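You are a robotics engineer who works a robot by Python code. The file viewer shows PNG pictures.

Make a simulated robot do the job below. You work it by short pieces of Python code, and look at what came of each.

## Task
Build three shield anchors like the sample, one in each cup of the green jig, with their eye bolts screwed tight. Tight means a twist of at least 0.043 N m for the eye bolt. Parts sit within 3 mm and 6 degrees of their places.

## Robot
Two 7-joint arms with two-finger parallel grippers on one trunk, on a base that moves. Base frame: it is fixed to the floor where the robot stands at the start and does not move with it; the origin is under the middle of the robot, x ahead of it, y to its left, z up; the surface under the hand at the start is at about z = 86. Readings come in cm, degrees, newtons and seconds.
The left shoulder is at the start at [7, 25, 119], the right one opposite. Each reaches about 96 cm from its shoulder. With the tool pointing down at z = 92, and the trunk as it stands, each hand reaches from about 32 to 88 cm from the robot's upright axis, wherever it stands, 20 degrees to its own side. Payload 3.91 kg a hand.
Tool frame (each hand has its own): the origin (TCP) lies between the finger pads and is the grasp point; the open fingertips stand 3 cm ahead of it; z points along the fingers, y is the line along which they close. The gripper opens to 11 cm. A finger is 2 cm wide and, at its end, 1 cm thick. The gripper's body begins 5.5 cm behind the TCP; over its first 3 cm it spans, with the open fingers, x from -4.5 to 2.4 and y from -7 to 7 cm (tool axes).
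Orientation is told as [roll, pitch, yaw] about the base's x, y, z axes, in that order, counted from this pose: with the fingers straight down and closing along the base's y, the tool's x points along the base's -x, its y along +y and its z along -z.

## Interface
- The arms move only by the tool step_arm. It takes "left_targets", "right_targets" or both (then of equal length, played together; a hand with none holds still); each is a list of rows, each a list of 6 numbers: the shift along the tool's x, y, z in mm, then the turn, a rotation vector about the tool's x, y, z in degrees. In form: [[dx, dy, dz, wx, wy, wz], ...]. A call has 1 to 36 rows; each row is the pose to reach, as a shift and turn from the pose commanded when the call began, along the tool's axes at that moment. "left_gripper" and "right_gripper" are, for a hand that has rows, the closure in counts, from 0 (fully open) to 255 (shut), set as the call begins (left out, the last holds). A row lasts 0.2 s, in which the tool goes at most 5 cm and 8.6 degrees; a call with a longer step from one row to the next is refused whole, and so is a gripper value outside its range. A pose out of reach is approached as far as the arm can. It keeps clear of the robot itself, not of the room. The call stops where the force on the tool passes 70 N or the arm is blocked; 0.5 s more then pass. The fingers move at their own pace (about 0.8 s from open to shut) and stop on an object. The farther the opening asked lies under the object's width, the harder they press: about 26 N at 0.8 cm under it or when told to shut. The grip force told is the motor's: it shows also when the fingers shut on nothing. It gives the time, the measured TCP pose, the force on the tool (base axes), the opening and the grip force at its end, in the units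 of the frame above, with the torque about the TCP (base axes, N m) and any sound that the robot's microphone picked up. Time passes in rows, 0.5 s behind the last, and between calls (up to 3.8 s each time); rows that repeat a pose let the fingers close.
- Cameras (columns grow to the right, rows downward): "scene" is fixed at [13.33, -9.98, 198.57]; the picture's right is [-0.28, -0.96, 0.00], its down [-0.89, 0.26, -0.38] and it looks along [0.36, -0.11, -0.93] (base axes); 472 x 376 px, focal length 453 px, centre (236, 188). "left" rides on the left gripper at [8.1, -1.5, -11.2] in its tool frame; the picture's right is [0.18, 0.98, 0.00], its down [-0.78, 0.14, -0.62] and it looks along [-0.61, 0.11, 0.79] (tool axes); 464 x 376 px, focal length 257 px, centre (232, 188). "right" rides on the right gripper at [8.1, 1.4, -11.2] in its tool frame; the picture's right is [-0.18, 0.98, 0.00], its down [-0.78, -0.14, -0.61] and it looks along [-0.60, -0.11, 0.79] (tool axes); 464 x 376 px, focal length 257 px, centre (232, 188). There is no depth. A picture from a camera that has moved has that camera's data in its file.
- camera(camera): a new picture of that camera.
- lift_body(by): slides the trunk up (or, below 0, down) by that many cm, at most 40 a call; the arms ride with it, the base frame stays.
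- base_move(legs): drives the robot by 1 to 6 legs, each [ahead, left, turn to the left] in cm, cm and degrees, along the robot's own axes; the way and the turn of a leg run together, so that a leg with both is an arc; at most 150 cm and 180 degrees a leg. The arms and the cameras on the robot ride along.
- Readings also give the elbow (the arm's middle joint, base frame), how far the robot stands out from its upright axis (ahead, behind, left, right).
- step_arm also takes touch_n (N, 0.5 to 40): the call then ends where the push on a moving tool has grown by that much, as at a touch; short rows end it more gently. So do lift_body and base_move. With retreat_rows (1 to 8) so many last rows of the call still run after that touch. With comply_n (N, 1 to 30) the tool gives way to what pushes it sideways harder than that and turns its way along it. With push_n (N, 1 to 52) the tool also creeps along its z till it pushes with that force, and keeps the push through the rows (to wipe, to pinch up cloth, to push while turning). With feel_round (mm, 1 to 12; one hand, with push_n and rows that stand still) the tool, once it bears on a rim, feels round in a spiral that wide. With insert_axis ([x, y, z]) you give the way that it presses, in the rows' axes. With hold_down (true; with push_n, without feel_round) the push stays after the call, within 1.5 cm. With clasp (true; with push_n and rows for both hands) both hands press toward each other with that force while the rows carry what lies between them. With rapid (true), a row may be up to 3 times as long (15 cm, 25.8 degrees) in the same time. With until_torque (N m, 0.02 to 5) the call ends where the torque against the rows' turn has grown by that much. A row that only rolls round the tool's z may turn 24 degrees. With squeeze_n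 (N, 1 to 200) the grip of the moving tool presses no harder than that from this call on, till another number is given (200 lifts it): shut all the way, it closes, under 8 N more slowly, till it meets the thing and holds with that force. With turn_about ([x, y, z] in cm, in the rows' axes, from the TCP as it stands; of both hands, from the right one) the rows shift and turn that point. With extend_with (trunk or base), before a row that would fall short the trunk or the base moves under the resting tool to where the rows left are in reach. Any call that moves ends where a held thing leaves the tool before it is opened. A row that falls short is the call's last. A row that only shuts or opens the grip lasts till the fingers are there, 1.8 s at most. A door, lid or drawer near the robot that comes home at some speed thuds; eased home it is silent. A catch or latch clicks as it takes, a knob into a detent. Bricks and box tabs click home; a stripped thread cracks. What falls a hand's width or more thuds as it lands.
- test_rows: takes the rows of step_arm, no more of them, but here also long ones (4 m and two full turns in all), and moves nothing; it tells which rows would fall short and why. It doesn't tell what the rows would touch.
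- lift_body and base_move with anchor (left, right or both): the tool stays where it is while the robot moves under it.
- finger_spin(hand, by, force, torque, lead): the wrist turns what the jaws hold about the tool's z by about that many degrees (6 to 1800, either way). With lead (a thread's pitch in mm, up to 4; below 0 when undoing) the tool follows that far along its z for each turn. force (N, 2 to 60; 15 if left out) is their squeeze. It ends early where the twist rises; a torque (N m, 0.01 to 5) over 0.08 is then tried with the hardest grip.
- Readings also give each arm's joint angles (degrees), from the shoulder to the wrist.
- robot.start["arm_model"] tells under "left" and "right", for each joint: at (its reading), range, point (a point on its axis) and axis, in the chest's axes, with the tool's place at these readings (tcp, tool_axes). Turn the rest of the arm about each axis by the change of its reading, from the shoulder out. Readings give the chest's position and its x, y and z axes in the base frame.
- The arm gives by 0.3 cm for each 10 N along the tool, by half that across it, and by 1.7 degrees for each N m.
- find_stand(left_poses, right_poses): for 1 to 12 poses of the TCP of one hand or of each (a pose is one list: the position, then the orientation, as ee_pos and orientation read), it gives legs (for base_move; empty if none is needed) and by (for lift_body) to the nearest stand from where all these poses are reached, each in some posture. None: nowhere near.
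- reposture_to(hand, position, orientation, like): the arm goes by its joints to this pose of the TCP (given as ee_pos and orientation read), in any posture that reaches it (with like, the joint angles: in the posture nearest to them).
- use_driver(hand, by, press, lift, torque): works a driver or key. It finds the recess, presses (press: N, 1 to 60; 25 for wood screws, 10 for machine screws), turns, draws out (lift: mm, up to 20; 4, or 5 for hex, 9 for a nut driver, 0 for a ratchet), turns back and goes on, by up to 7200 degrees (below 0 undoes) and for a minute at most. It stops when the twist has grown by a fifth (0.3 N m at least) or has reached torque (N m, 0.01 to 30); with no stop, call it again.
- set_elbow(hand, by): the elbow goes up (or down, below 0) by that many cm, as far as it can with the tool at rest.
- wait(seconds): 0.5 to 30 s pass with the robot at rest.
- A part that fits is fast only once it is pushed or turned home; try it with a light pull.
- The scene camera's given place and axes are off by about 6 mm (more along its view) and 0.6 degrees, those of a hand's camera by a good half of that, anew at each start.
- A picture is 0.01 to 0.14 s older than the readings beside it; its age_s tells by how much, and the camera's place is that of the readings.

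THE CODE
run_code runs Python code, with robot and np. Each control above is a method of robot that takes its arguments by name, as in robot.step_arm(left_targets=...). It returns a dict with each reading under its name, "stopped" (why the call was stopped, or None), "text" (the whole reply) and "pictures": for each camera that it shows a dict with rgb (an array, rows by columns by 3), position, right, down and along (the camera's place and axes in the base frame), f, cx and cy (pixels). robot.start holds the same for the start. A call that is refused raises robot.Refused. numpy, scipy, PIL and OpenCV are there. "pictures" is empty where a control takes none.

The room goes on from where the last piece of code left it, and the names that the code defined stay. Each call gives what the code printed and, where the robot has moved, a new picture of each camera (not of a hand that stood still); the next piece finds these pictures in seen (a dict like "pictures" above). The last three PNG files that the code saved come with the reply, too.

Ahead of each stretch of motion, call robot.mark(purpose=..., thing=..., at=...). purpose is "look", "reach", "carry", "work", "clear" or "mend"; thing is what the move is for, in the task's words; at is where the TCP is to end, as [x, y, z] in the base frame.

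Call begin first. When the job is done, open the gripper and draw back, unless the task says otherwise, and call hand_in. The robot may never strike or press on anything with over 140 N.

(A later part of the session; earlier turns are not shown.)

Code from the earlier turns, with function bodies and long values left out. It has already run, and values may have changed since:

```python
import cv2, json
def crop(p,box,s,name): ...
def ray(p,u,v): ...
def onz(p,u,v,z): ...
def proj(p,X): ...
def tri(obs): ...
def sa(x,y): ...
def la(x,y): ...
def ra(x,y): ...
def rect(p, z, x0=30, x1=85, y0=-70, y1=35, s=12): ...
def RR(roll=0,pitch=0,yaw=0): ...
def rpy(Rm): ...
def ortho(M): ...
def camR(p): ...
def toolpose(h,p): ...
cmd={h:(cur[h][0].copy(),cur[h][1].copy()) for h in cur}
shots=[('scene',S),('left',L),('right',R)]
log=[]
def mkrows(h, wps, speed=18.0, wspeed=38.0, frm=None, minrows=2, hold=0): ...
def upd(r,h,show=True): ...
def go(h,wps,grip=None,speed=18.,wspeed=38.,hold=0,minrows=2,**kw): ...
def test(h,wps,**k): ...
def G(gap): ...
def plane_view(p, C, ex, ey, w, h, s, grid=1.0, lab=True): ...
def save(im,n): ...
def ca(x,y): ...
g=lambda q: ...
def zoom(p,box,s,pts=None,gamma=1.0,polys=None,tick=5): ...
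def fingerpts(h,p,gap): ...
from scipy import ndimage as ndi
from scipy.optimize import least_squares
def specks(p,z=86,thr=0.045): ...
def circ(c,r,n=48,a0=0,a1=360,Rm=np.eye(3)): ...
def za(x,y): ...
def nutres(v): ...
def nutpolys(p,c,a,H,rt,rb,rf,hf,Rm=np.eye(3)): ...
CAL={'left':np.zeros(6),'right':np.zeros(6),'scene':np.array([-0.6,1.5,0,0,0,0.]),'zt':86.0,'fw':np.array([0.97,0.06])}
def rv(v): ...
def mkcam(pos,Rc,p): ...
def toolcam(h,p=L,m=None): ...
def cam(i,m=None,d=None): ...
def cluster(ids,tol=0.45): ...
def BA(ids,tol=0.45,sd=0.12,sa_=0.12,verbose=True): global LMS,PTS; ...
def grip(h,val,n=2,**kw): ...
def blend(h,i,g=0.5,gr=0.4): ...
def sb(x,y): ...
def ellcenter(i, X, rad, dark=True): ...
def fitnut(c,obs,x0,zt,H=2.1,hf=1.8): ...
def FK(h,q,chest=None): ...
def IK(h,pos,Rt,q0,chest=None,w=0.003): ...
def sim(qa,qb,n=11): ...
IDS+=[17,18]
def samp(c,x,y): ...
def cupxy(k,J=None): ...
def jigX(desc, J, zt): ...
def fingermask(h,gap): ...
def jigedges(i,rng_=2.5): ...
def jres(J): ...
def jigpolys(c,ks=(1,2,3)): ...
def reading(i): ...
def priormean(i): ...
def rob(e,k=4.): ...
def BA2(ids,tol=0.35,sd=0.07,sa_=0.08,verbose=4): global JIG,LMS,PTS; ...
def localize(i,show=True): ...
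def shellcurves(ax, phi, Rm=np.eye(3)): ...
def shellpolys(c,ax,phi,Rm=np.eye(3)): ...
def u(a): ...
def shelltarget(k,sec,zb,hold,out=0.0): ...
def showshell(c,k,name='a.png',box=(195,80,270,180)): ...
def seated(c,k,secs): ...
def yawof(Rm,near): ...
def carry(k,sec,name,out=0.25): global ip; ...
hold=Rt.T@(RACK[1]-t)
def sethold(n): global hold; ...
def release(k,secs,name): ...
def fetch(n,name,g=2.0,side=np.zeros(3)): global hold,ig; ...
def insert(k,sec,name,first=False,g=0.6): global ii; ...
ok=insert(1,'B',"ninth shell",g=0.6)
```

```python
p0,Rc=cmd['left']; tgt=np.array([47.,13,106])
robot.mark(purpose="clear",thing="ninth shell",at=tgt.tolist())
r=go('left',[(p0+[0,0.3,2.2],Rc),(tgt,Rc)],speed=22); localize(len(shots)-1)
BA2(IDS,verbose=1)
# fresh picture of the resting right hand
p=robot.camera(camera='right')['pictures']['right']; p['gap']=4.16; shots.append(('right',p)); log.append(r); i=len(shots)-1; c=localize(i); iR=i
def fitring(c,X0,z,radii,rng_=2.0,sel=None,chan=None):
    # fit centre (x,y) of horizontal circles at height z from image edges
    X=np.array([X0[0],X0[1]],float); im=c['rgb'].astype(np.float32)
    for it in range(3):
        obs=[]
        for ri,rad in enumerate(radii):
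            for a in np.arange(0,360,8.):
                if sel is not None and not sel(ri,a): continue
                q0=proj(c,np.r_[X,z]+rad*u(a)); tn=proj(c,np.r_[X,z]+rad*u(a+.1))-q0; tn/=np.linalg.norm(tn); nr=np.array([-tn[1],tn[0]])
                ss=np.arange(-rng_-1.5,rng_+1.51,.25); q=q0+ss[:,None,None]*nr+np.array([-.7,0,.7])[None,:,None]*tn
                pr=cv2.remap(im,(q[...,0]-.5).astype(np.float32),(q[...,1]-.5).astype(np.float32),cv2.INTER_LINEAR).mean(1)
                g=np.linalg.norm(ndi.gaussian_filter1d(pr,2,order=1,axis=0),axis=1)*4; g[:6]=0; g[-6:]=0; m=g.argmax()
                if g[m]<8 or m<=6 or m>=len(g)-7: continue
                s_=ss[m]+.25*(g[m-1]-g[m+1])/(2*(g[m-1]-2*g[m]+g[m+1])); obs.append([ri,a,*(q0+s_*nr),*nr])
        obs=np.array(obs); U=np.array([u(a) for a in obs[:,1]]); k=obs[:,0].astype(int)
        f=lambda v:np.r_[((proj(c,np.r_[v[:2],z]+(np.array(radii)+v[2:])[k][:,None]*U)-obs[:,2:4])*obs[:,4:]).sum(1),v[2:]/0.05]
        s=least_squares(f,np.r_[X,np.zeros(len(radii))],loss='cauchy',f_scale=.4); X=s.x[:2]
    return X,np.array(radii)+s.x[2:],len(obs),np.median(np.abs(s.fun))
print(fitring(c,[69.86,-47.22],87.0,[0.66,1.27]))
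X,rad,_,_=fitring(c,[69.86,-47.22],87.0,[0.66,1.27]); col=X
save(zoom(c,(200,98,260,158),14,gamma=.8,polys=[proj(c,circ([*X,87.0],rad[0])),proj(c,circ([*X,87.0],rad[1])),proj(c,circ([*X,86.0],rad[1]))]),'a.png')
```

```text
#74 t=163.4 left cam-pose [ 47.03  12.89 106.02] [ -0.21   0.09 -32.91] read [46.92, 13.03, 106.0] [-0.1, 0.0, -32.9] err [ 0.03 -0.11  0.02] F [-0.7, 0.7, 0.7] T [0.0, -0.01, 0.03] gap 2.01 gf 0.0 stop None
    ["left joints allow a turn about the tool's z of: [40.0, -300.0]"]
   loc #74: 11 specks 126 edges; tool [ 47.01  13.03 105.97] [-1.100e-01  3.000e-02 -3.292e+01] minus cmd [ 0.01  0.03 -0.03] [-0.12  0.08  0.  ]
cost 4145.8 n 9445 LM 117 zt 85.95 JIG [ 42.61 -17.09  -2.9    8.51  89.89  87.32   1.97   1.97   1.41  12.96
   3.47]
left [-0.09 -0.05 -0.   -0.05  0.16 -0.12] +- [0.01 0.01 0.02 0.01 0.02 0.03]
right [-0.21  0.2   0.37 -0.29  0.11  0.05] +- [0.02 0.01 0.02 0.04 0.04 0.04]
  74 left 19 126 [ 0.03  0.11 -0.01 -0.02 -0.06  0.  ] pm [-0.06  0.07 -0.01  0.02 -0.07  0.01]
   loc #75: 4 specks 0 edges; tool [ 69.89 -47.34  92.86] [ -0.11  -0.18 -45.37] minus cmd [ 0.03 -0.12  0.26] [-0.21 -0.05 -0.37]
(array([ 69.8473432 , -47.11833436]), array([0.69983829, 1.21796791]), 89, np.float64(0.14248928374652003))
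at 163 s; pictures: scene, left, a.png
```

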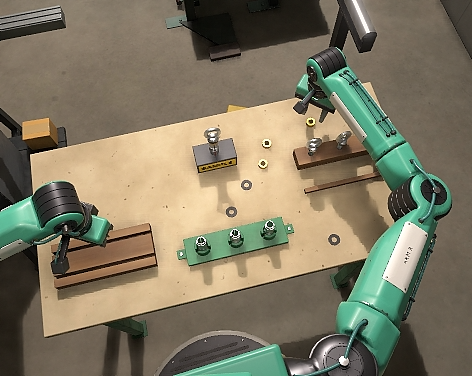

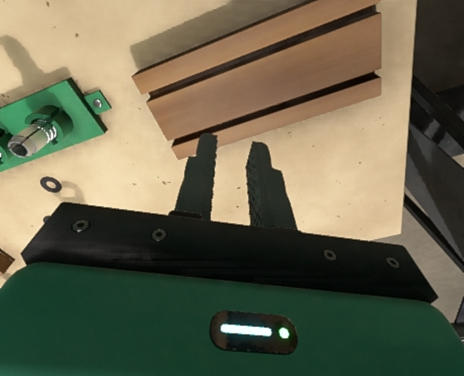

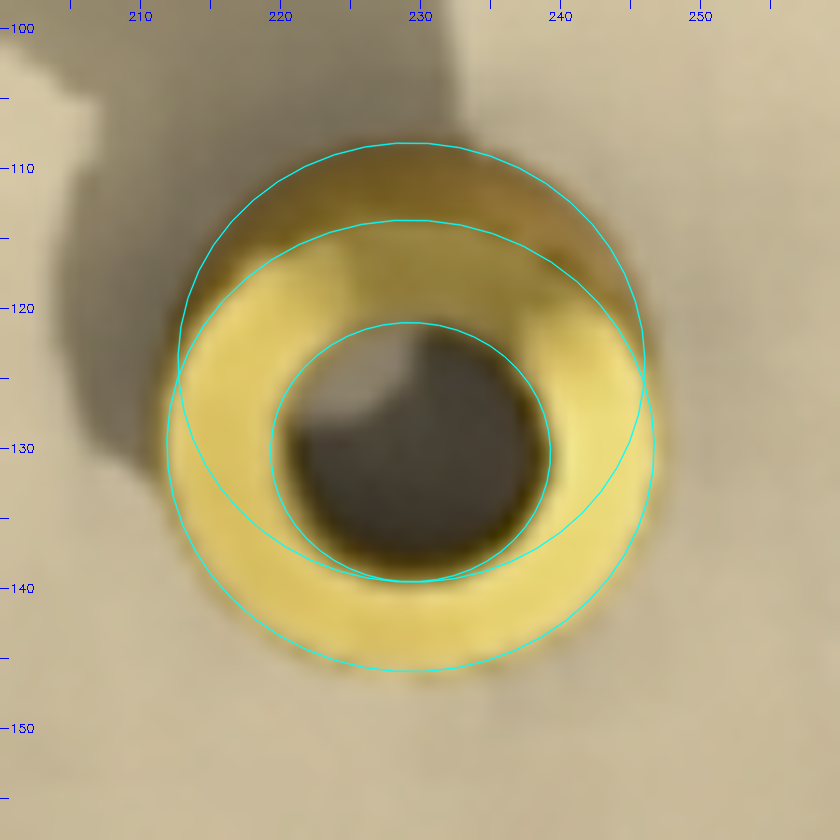

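```python
ZTOP=94.29; ZP=87.26; ZR=89.9
def ringview(c,k,z=None,s=90,w=3.2,rs=(0.75,0.9),off=(0,0)):
    im=plane_view(c,[*cupxy(k),ZTOP if z is None else z],[0,-1,0],[1,0,0],w,w,s,grid=.5)
    for r_ in rs: cv2.circle(im,(int((w/2-off[1])*s*16-8),int((w/2-off[0])*s*16-8)),int(r_*s*16),(0,255,255),1,cv2.LINE_AA,4)
    return im
rows=[np.hstack([ringview(cam(i),k) for i in ii_]) for k,ii_ in((1,(74,73,71,68)),(2,(58,61,71,73)),(3,(57,58,53,43)))]
save(np.vstack(rows),'a.png')
```

```text
at 163 s; pictures: a.png
```

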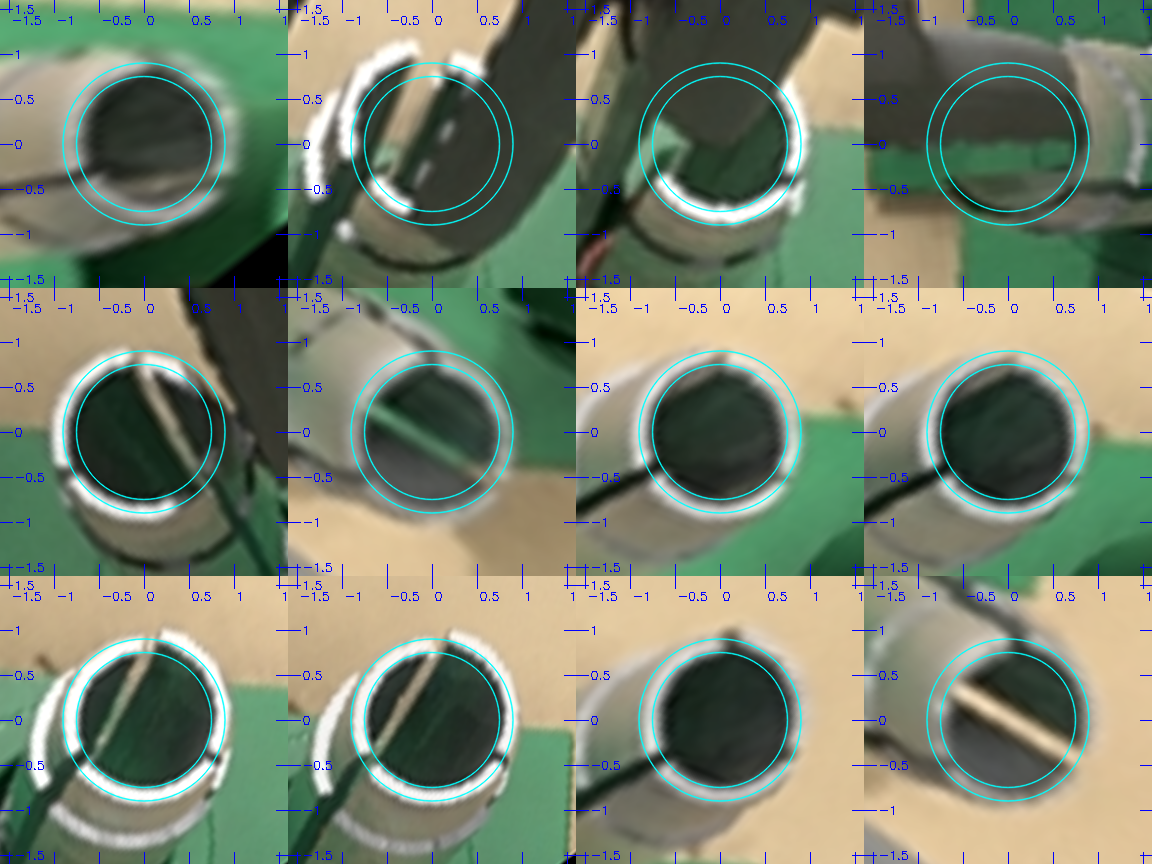

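```python
RING={1:cupxy(1)+[0.06,-0.03],2:cupxy(2)+[-0.03,0.06],3:cupxy(3)+[0.05,-0.03]}
blend('right',iR,0.7,0.5); zt=CAL['zt']
def grabcollar(xy,name,w=None,yaw=-45,g=None):
    global choff
    Rg=RR(0,0,yaw); tgt=np.array([*xy,zt+3.33])
    robot.mark(purpose="reach",thing=name,at=tgt.round(1).tolist())
    r=go('right',(w or [])+[(tgt,Rg)],speed=20 if w else 6,grip=g,hold=1); ia=len(shots)-1; c=localize(ia)
    X,rad,n,e=fitring(c,xy,zt+1.0,[0.68,1.23],2.5); t,Rt=c['tool']; o=Rt.T@(np.r_[X,zt]-t); print('   collar in tool',np.round(o,2),rad,n,e)
    ims=[zoom(c,(190,110,270,190),8,gamma=.8,polys=[proj(c,circ([*X,zt+1],q)) for q in rad])]
    ok=not r['stopped'] and np.linalg.norm(r['right_force'])<3 and abs(o[0])<.35 and abs(o[1])<.35 and 3.05<o[2]<3.6
    if ok:
        r=grip('right',255,n=1,squeeze_n=10); i=len(shots)-1; c=localize(i); blend('right',i); t,Rt=c['tool']
        X,rad,n,e=fitring(c,(t+Rt@[o[0],0,2.3])[:2],zt+1.0,[0.68,1.23],2.0,sel=lambda ri,a:ri==0 or abs((a-yaw+90)%180-90)<50)
        choff=Rt.T@(np.r_[X,zt]-t); print('   held',np.round(choff,2),rad,n,e)
        ims.append(zoom(c,(190,110,270,190),8,gamma=.8,polys=[proj(c,circ([*X,zt+1],q)) for q in rad])); ok=2.3<r['right_finger_gap']<2.7
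    save(np.hstack(ims),'a.png'); return ok
ok=grabcollar(col,"first yellow collar"); print(ok)
```

```text
#76 t=164.8 right cam-pose [ 69.68 -47.12  89.26] [ -0.16  -0.11 -45.28] read [69.87, -47.18, 89.49] [-0.2, -0.2, -45.4] err [-0.17 -0.   -0.03] F [-0.4, -0.1, 0.7] T [0.0, -0.01, -0.02] gap 4.16 gf 0.1 stop None
    ["right joints allow a turn about the tool's z of: [110.0, -230.0]"]
   loc #76: 1 specks 0 edges; tool [ 69.79 -47.14  89.36] [ -0.18  -0.15 -45.34] minus cmd [-0.06 -0.02  0.07] [-0.23  0.02 -0.34]
   collar in tool [-0.02  0.1   3.4 ] [0.7007753  1.22475255] 90 0.13865677437670415
#77 t=166.3 right cam-pose [ 69.8  -47.19  89.22] [ -0.29   0.11 -45.36] read [69.84, -47.17, 89.42] [-0.2, 0.3, -45.4] err [-0.04 -0.07 -0.06] F [0.0, 0.2, -0.5] T [-0.01, 0.01, 0.0] gap 2.54 gf 8.9 stop None
   loc #77: 1 specks 0 edges; tool [ 69.86 -47.21  89.35] [ -0.25   0.2  -45.37] minus cmd [ 0.01 -0.09  0.07] [-0.03  0.32 -0.37]
   held [0.07 0.03 3.4 ] [0.69065116 1.22547676] 70 0.19792390039608748
True
at 166 s; pictures: scene, right, a.png
```

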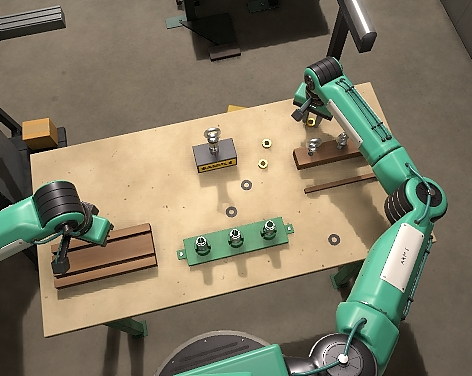

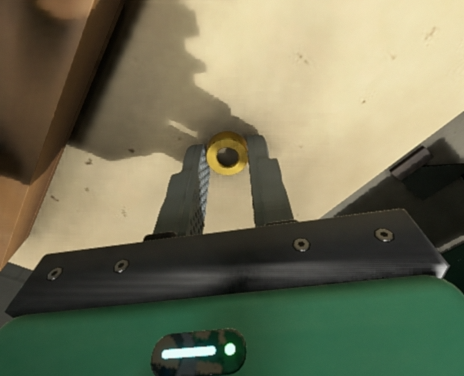

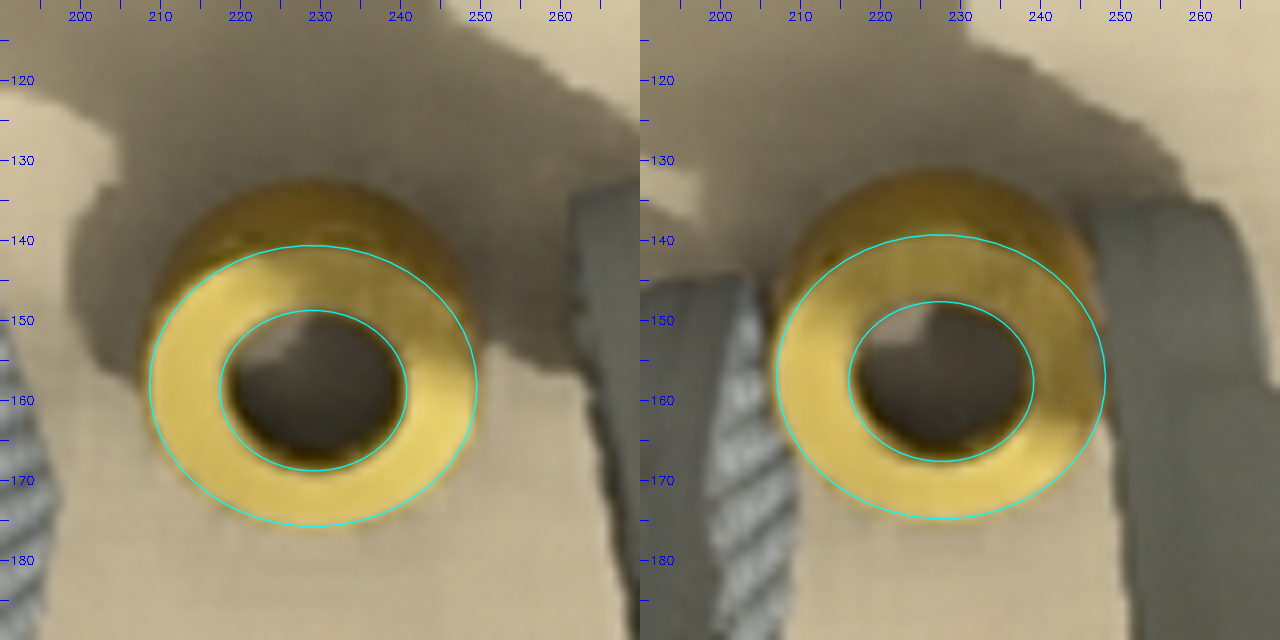

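```python
def overcup(k,name,off,zb,mid,yaw=-45,speed=20):
    # off: held part's bottom centre in the tool frame; zb: its height
    global ip
    Rg=RR(0,0,yaw); tgt=np.array([*RING[k],zb])-Rg@off
    w=mid(tgt)+[(tgt,Rg)]; tt=test('right',w,speed=speed)
    if not tt.startswith('every'): print(tt); return False
    robot.mark(purpose="carry",thing=name,at=tgt.round(1).tolist())
    r=go('right',w,speed=speed,hold=1); ip=len(shots)-1; c=localize(ip); print('   ',r['right_elbow'],r['right_joint angles']); return c
def partoff(c,k,off):
    t,Rt=c['tool']; b=t+Rt@off; print('   part off ring (tool x,y)',np.round((Rt.T@[*(b[:2]-RING[k]),0])[:2],2),'bottom above shell tops',round(b[2]-ZTOP,2)); return b
def showcollar(c,k,name='a.png'):
    b=partoff(c,k,choff); box=(190,100,270,185)
    save(np.hstack([zoom(c,box,8,gamma=.8),zoom(c,box,8,gamma=.8,polys=[proj(c,circ([*RING[k],ZTOP],.9)),proj(c,circ([*RING[k],ZTOP-.75],1.15)),proj(c,circ(b,1.27)),proj(c,circ(b+[0,0,1],.69))])]),name)
p0,Rg=cmd['right'][0],RR(0,0,-45)
c=overcup(1,"first yellow collar",choff,ZTOP+0.7,lambda t:[(p0+[-0.3,1.0,6],Rg),(np.array([63,-35,101.5]),Rg),(t+[3,-2.5,2.6],Rg)])
showcollar(c,1)
```

```text
#78 t=170.7 right cam-pose [43.09 -8.75 98.28] [ -0.06  -0.15 -44.96] read [43.11, -8.8, 98.35] [0.0, 0.0, -45.0] err [-0.04 -0.06 -0.11] F [-0.9, -0.4, -0.2] T [0.03, -0.02, 0.0] gap 2.54 gf 9.1 stop None
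    ["right joints allow a turn about the tool's z of: [40.0, -300.0]"]
   loc #78: 19 specks 170 edges; tool [43.05 -8.67 98.34] [ -0.07  -0.07 -44.98] minus cmd [-0.08  0.02 -0.04] [-0.1  -0.    0.02]
    [41.08, -45.34, 112.08] [78.5, 33.2, -79.4, 125.0, 84.2, -99.0, 135.5]
   part off ring (tool x,y) [ 0.06 -0.05] bottom above shell tops 0.66
at 171 s; pictures: scene, right, a.png
```

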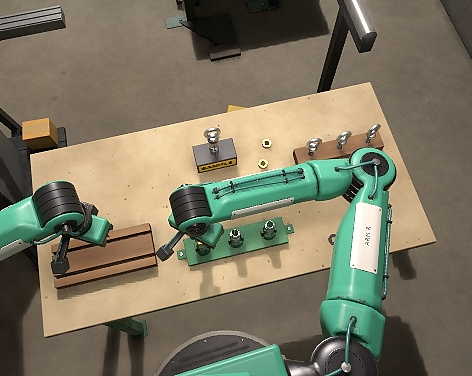

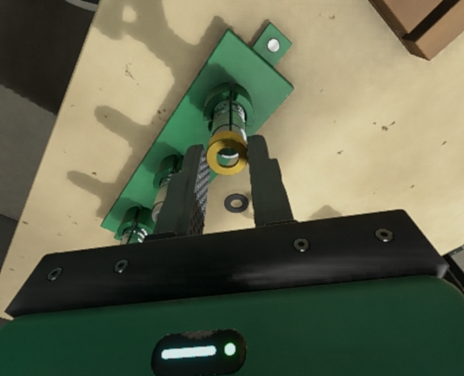

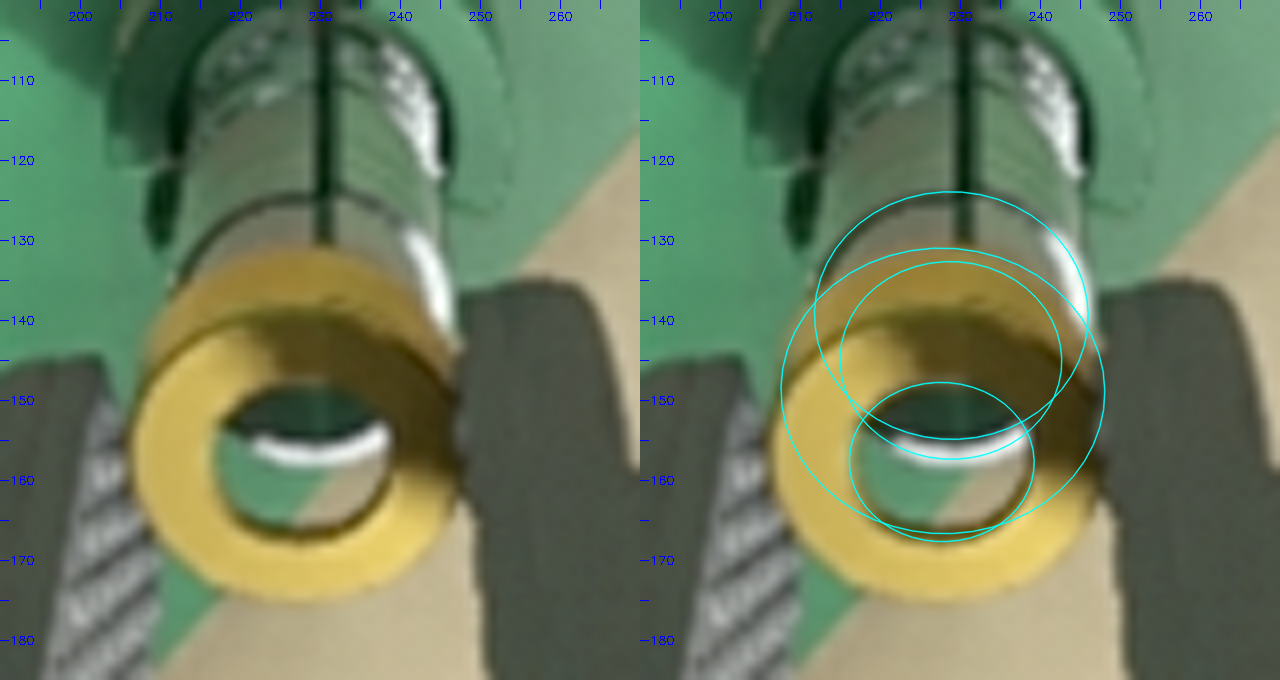

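```python
def lower(k,name,off,zb,g=0.6,touch=4,speed=1.5,yaw=-45):
    blend('right',ip,g,0.4); Rg=RR(0,0,yaw); t,Rt=cam(ip)['tool']; z0=(t+Rt@off)[2]
    mid=np.array([*RING[k],z0-0.4])-Rg@off; tgt=np.array([*RING[k],zb])-Rg@off
    robot.mark(purpose="carry",thing=name,at=tgt.round(1).tolist())
    r=go('right',[(mid,Rg),(tgt,Rg)],speed=speed,touch_n=touch); c=localize(len(shots)-1)
    if r['stopped']: cmd['right']=(np.array([tgt[0],tgt[1],c['tool'][0][2]]),Rg)
    return c
c=lower(1,"first yellow collar",choff,ZTOP-1.0); showcollar(c,1)
```

```text
#79 t=172.8 right cam-pose [43.19 -8.7  96.82] [  0.    -0.13 -45.  ] read [43.18, -8.57, 97.02] [0.0, 0.0, -45.0] err [ 0.06 -0.01  0.13] F [-0.7, -0.2, 0.3] T [0.01, 0.0, -0.01] gap 2.54 gf 8.8 stop stopped in row 8 (right hand): the force on the tool changed by as much as was asked; the commanded pose now lies on the row's line, as far along as the tool got
    ["right joints allow a turn about the tool's z of: [40.0, -300.0]", "stopped in row 8 (right hand): the force on the tool changed by as much as was asked; the commanded pose now lies on the row's line, as far along as the tool got"]
   loc #79: 18 specks 144 edges; tool [43.1  -8.71 96.88] [ -0.09  -0.07 -44.97] minus cmd [-0.09 -0.01  0.06] [-0.03  0.11  0.03]
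   part off ring (tool x,y) [ 0.   -0.04] bottom above shell tops -0.81
at 173 s; pictures: scene, right, a.png
```

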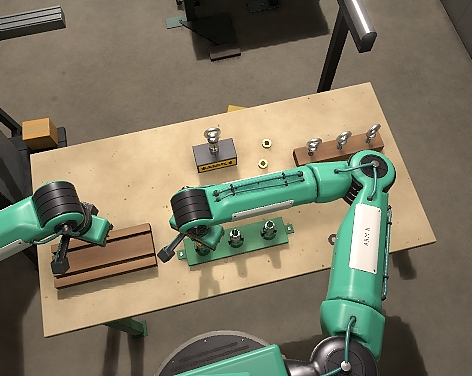

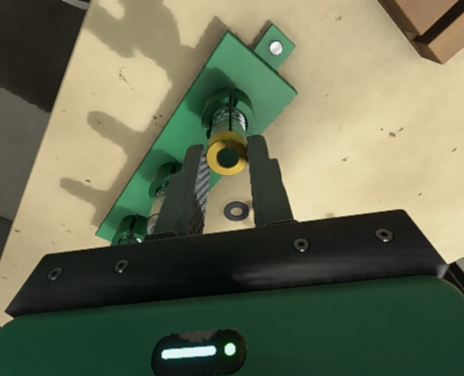

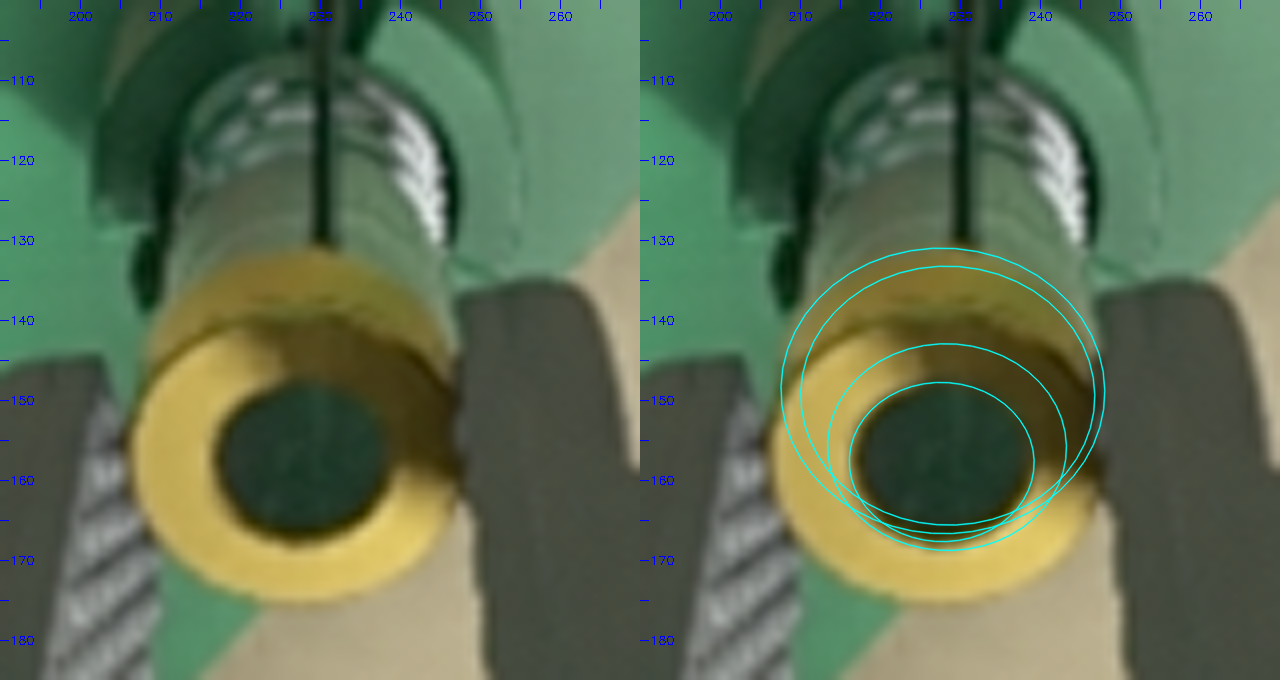

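```python
def letgo(k,name,g=4.2):
    robot.mark(purpose="clear",thing=name,at=cmd['right'][0].round(1).tolist())
    r=grip('right',G(g),n=1); i=len(shots)-1; c=dict(localize(i)); blend('right',i,0.4,0.3)
    c['rgb']=robot.camera(camera='right')['pictures']['right']['rgb']; return c
ZC=ZTOP+0.2
def checkcollar(c,k,name='b.png'):
    X,rad,n,e=fitring(c,RING[k],ZC,[0.69,1.225],2.5); print('   collar off cup axis',np.round(X-cupxy(k),2),np.round(rad,3),n,round(e,2)); RING[k]=X
    save(zoom(c,(190,100,270,185),8,gamma=.8,polys=[proj(c,circ([*X,ZC],q)) for q in rad]+[proj(c,circ([*X,ZC-1],1.27,24,*(rpy(c['tool'][1])[2]+np.array([100,260]))))]),name)
c=letgo(1,"first yellow collar"); checkcollar(c,1)
p0,Rg=cmd['right']; xy=PTS['r2'][:2]; print(xy)
w=[(p0+[0.1,-0.1,2.2],Rg),(p0+[4,-3,4.2],Rg),(np.array([58,-28.5,99]),Rg),(np.array([xy[0]-0.6,xy[1]+0.3,93.5]),Rg),(np.array([*xy,91.2]),Rg)]
ok=grabcollar(xy,"second yellow collar",w); print(ok)
```

```text
#80 t=173.3 right cam-pose [43.09 -8.81 96.96] [-4.000e-02 -1.200e-01 -4.511e+01] read [43.16, -8.62, 97.05] [-0.1, 0.1, -45.0] err [-0.04 -0.12  0.08] F [-0.4, -0.1, -0.4] T [0.01, 0.04, -0.02] gap 4.23 gf 0.1 stop None
   loc #80: 18 specks 129 edges; tool [43.09 -8.75 96.92] [-1.500e-01 -3.000e-02 -4.497e+01] minus cmd [-0.05 -0.06  0.04] [-0.13  0.09  0.03]
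   collar off cup axis [ 0.01 -0.09] [0.7   1.224] 90 0.13
[ 66.89303508 -33.15760355]
#81 t=177.0 right cam-pose [ 66.84 -33.15  89.08] [-9.000e-02 -2.000e-02 -4.498e+01] read [66.79, -33.02, 89.29] [-0.1, 0.1, -45.0] err [-0.05  0.01 -0.2 ] F [0.5, 0.3, -0.2] T [-0.01, -0.02, -0.03] gap 4.23 gf 0.1 stop None
    ["right joints allow a turn about the tool's z of: [90.0, -250.0]"]
   loc #81: 0 specks 0 edges; tool [ 66.82 -33.08  89.19] [-1.000e-01  4.000e-02 -4.499e+01] minus cmd [-0.08  0.07 -0.1 ] [-0.04  0.1   0.01]
   collar in tool [-0.06 -0.04  3.23] [0.68857363 1.21468224] 90 0.17281586673707594
#82 t=178.4 right cam-pose [ 66.78 -33.04  89.2 ] [ 2.0e-02 -1.6e-01 -4.5e+01] read [66.77, -32.98, 89.31] [0.0, 0.0, -45.0] err [-0.12  0.11 -0.08] F [0.2, 0.8, 1.2] T [0.01, 0.0, 0.03] gap 2.44 gf 10.7 stop None
   loc #82: 0 specks 0 edges; tool [ 66.77 -33.01  89.26] [ 1.0e-02 -8.0e-02 -4.5e+01] minus cmd [-0.12  0.15 -0.03] [-0.05 -0.06 -0.  ]
   held [-0.06  0.03  3.3 ] [0.68373853 1.23332518] 70 0.25539409158250526
True
at 178 s; pictures: scene, right, b.png, a.png
```

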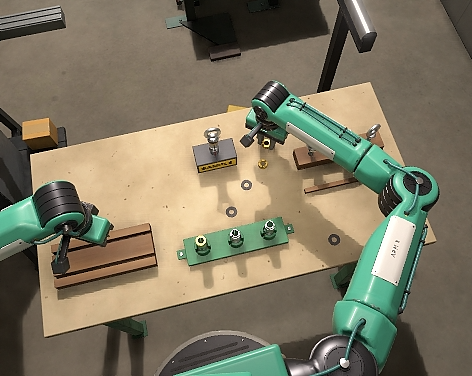

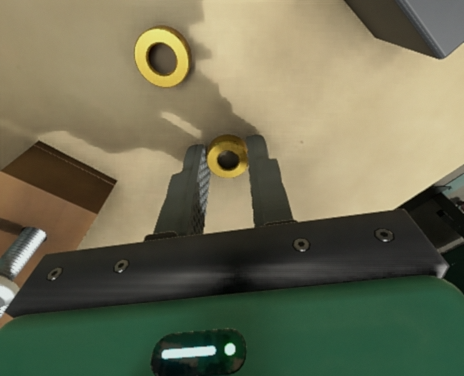

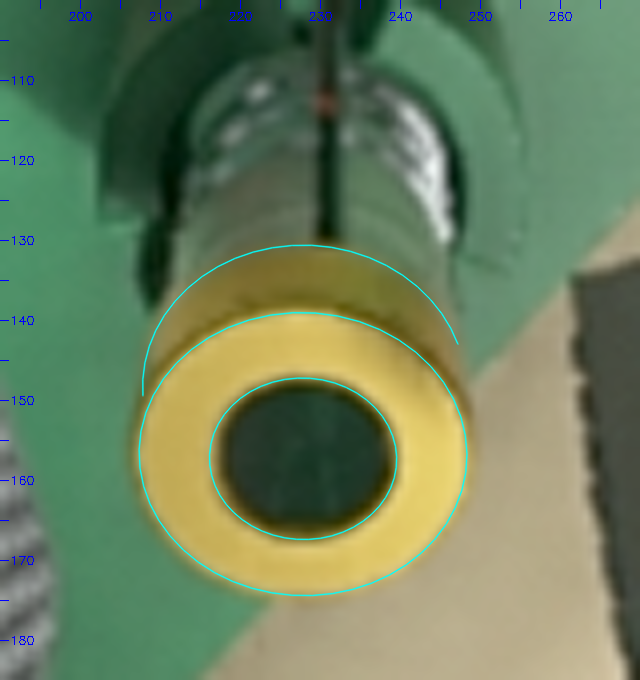

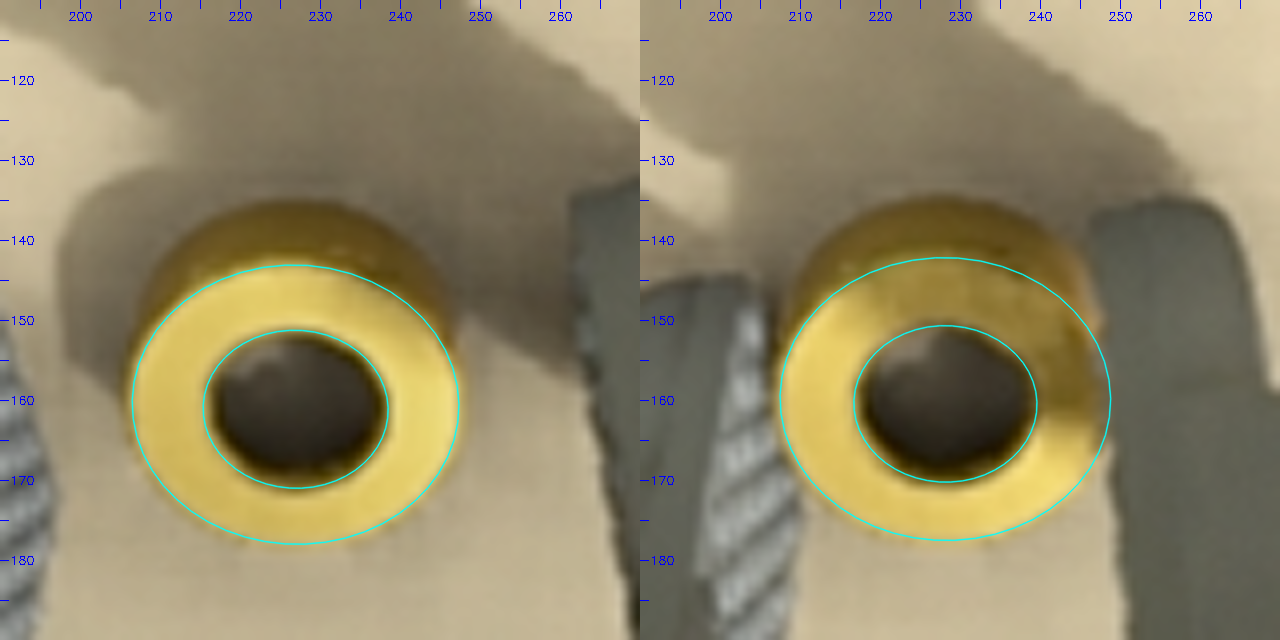

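```python
c=cam(82); X,rad,n,e=fitring(c,PTS['r1'][:2],zt+1,[0.69,1.225],3); col1=X; print(X,rad)
p0,Rg=cmd['right'][0],RR(0,0,-45)
c=overcup(2,"second yellow collar",choff,ZTOP+0.7,lambda t:[(p0+[-0.8,0.3,4.5],Rg),(np.array([57,-27.5,99.5]),Rg),(t+[2.8,-1.8,2.0],Rg)])
showcollar(c,2)
```

```text
[ 61.21283245 -30.23256731] [0.72117265 1.22313405]
#83 t=181.0 right cam-pose [ 42.63 -16.94  98.37] [ -0.1   -0.1  -45.09] read [42.67, -16.93, 98.36] [0.0, 0.0, -45.0] err [0.11 0.07 0.08] F [0.6, -0.6, 0.0] T [-0.02, -0.02, 0.02] gap 2.44 gf 10.3 stop None
    ["right joints allow a turn about the tool's z of: [40.0, -290.0]"]
   loc #83: 10 specks 154 edges; tool [ 42.66 -16.96  98.44] [ -0.08  -0.06 -44.97] minus cmd [0.14 0.04 0.15] [-0.1   0.01  0.03]
    [35.08, -52.88, 112.74] [77.0, 47.0, -77.0, 130.3, 85.1, -98.3, 126.9]
   part off ring (tool x,y) [-0.08  0.13] bottom above shell tops 0.85
at 181 s; pictures: scene, right, a.png
```

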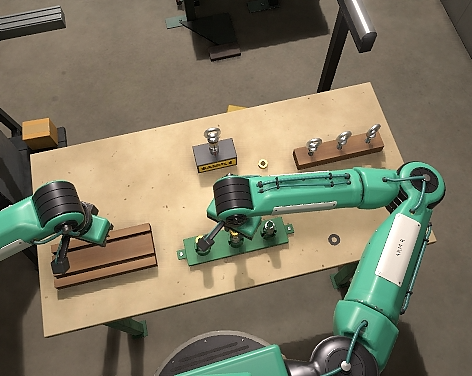

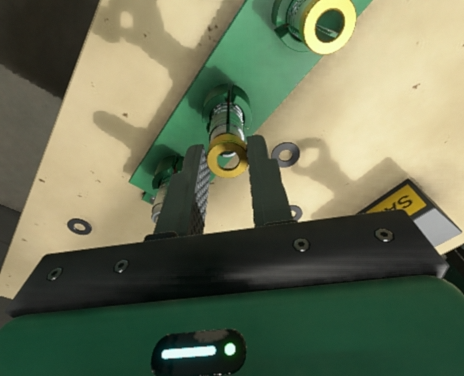

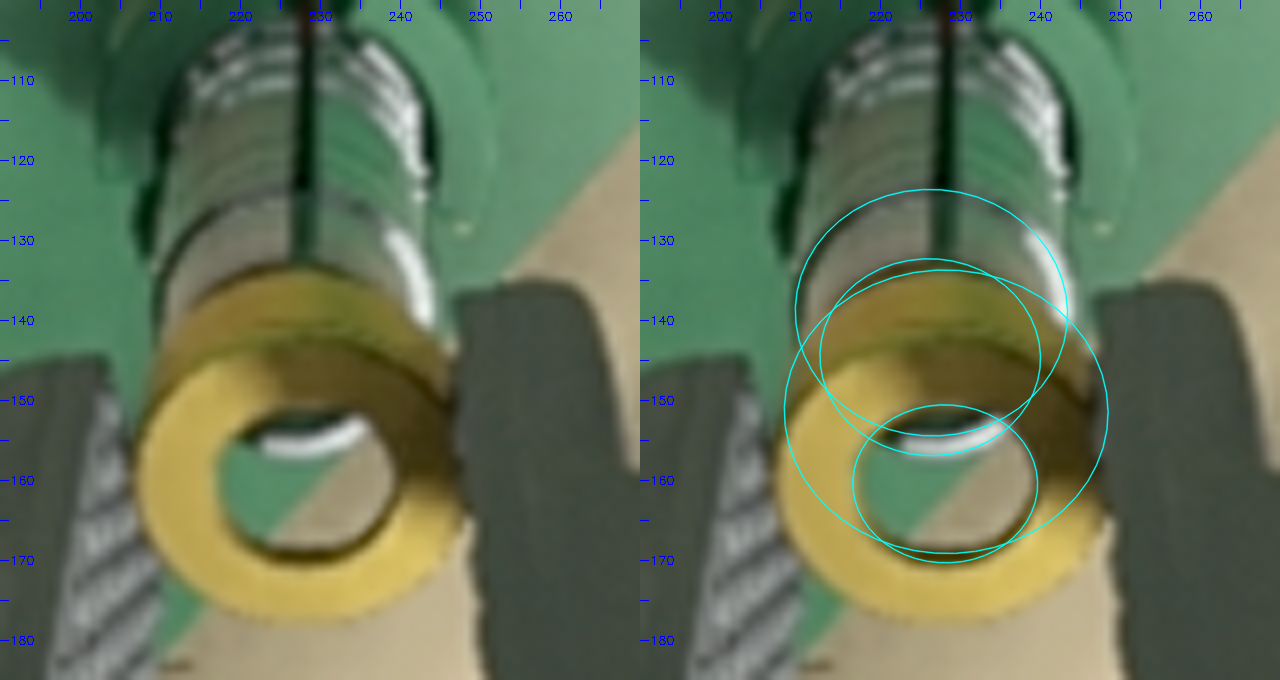

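```python
c=lower(2,"second yellow collar",choff,ZTOP-1.0,g=0.7); showcollar(c,2)
t,Rt=c['tool']; depth=ZTOP-(t+Rt@choff)[2]
if depth>0.68:
    c=letgo(2,"second yellow collar"); checkcollar(c,2)
```

```text
#84 t=183.3 right cam-pose [ 42.58 -17.03  96.78] [  0.06  -0.14 -44.96] read [42.51, -17.05, 96.81] [0.0, 0.0, -45.0] err [ 0.07 -0.03  0.19] F [-0.3, -0.5, 0.3] T [-0.02, 0.0, 0.02] gap 2.44 gf 10.7 stop stopped in row 9 (right hand): the force on the tool changed by as much as was asked; the commanded pose now lies on the row's line, as far along as the tool got
    ["right joints allow a turn about the tool's z of: [40.0, -300.0]", "stopped in row 9 (right hand): the force on the tool changed by as much as was asked; the commanded pose now lies on the row's line, as far along as the tool got"]
   loc #84: 9 specks 147 edges; tool [ 42.56 -17.06  96.84] [-4.000e-02 -8.000e-02 -4.497e+01] minus cmd [-0.02 -0.03  0.06] [-0.02  0.11 -0.01]
   part off ring (tool x,y) [-0.07 -0.01] bottom above shell tops -0.75
#85 t=183.9 right cam-pose [ 42.58 -17.02  96.8 ] [ 2.000e-02 -1.000e-01 -4.496e+01] read [42.51, -17.04, 96.84] [0.0, 0.0, -45.0] err [ 0.07 -0.02 -0.04] F [0.3, 0.2, -0.7] T [-0.03, -0.01, 0.0] gap 4.15 gf 0.1 stop None
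   loc #85: 9 specks 138 edges; tool [ 42.56 -17.05  96.86] [ -0.07  -0.05 -44.96] minus cmd [ 0.04 -0.04  0.02] [-0.08  0.01  0.04]
   collar off cup axis [ 0.02 -0.05] [0.701 1.229] 90 0.14
at 184 s; pictures: scene, right, a.png, b.png
```

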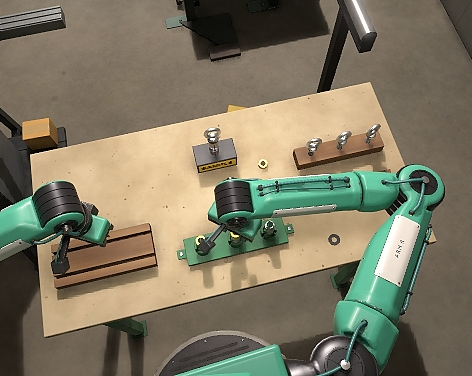

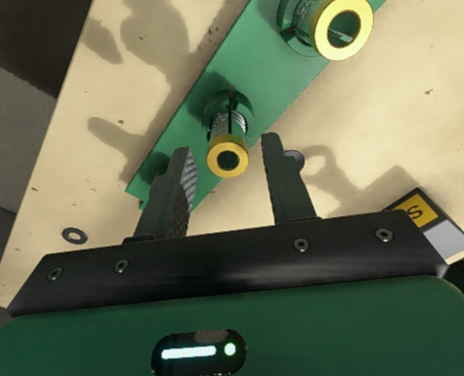

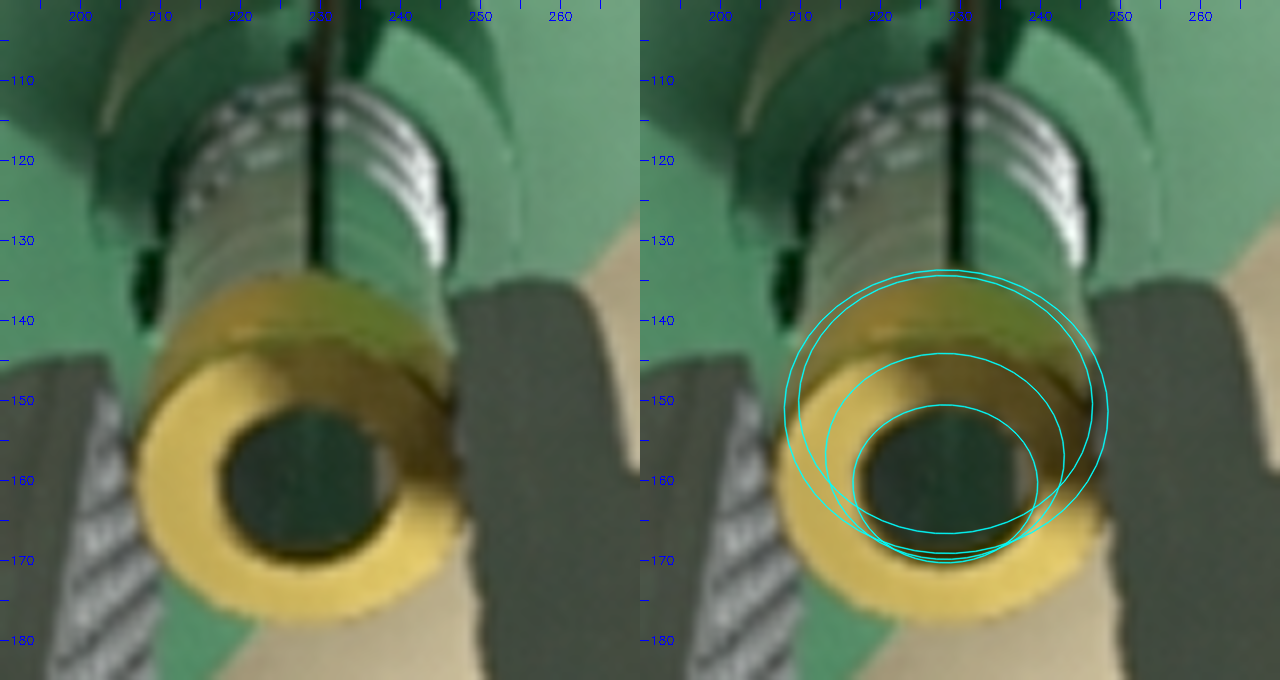

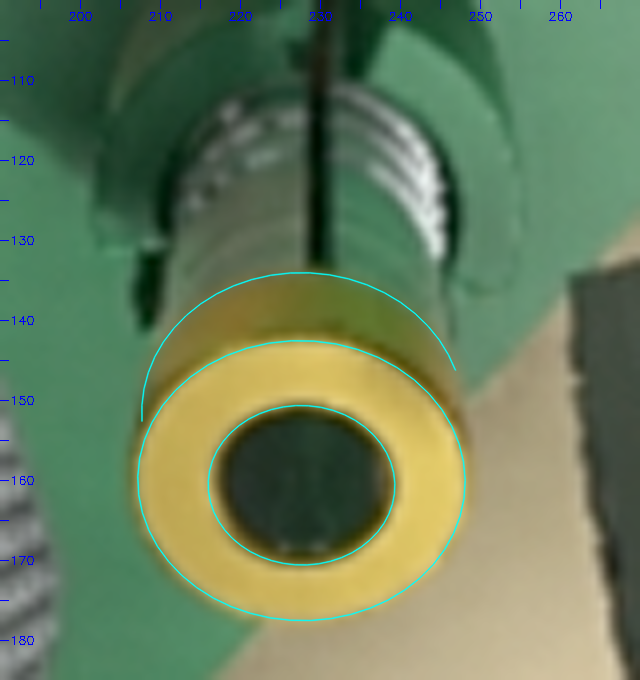

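```python
p0,Rg=cmd['right']; xy=col1; R6=RR(0,0,-58)
w=[(p0+[0.1,-0.1,2.2],Rg),(p0+[3.5,-2.2,3.2],RR(0,0,-47)),(np.array([55.5,-26.3,97.5]),RR(0,0,-55)),(np.array([xy[0]-0.5,xy[1]+0.3,93.3]),R6),(np.array([*xy,91.2]),R6)]
ok=grabcollar(xy,"third yellow collar",w,yaw=-58); print(ok)
if ok:
    p0=cmd['right'][0]
    c=overcup(3,"third yellow collar",choff,ZTOP+0.7,lambda t:[(p0+[-0.8,0.2,4.5],R6),(np.array([53,-28.2,99.3]),RR(0,0,-52)),(t+[2.8,-0.6,1.8],RR(0,0,-46))])
    showcollar(c,3,'b.png')
```

```text
#86 t=186.3 right cam-pose [ 61.12 -30.14  89.27] [ 7.000e-02  2.000e-02 -5.779e+01] read [61.16, -30.28, 89.34] [0.1, 0.1, -57.9] err [-0.09  0.09 -0.01] F [-0.6, -0.3, 0.1] T [0.0, 0.01, -0.03] gap 4.15 gf 0.0 stop None
    ["right joints allow a turn about the tool's z of: [70.0, -270.0]"]
   loc #86: 4 specks 0 edges; tool [ 61.2  -30.25  89.38] [  0.07   0.06 -57.82] minus cmd [-0.01 -0.02  0.1 ] [ 0.09 -0.03  0.18]
   collar in tool [-0.1   0.14  3.43] [0.67570637 1.25187416] 88 0.32247797864907435
#87 t=187.7 right cam-pose [ 61.18 -30.19  89.27] [ 5.000e-02  1.600e-01 -5.781e+01] read [61.21, -30.23, 89.32] [0.1, 0.3, -57.9] err [-0.03  0.05 -0.02] F [-0.1, -0.3, 0.3] T [0.0, 0.0, 0.0] gap 2.52 gf 9.2 stop None
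   loc #87: 5 specks 0 edges; tool [ 61.24 -30.21  89.36] [  0.07   0.23 -57.82] minus cmd [0.03 0.02 0.07] [0.23 0.06 0.18]
   held [-0.08  0.01  3.4 ] [0.69028921 1.23270925] 68 0.34407785820362613
True
#88 t=189.9 right cam-pose [ 42.   -25.67  98.29] [  0.05  -0.19 -45.03] read [42.05, -25.56, 98.49] [0.1, -0.2, -45.1] err [-0.17 -0.11 -0.11] F [0.1, -0.2, -0.1] T [0.02, 0.04, 0.02] gap 2.52 gf 8.9 stop None
    ["right joints allow a turn about the tool's z of: [50.0, -280.0]"]
   loc #88: 8 specks 114 edges; tool [ 42.01 -25.59  98.42] [  0.05  -0.2  -45.08] minus cmd [-0.16 -0.04  0.03] [-0.11 -0.18 -0.08]
    [26.98, -59.28, 113.6] [75.0, 61.8, -74.3, 132.8, 86.1, -96.4, 114.9]
   part off ring (tool x,y) [ 0.08 -0.14] bottom above shell tops 0.73
at 190 s; pictures: scene, right, a.png, b.png
```

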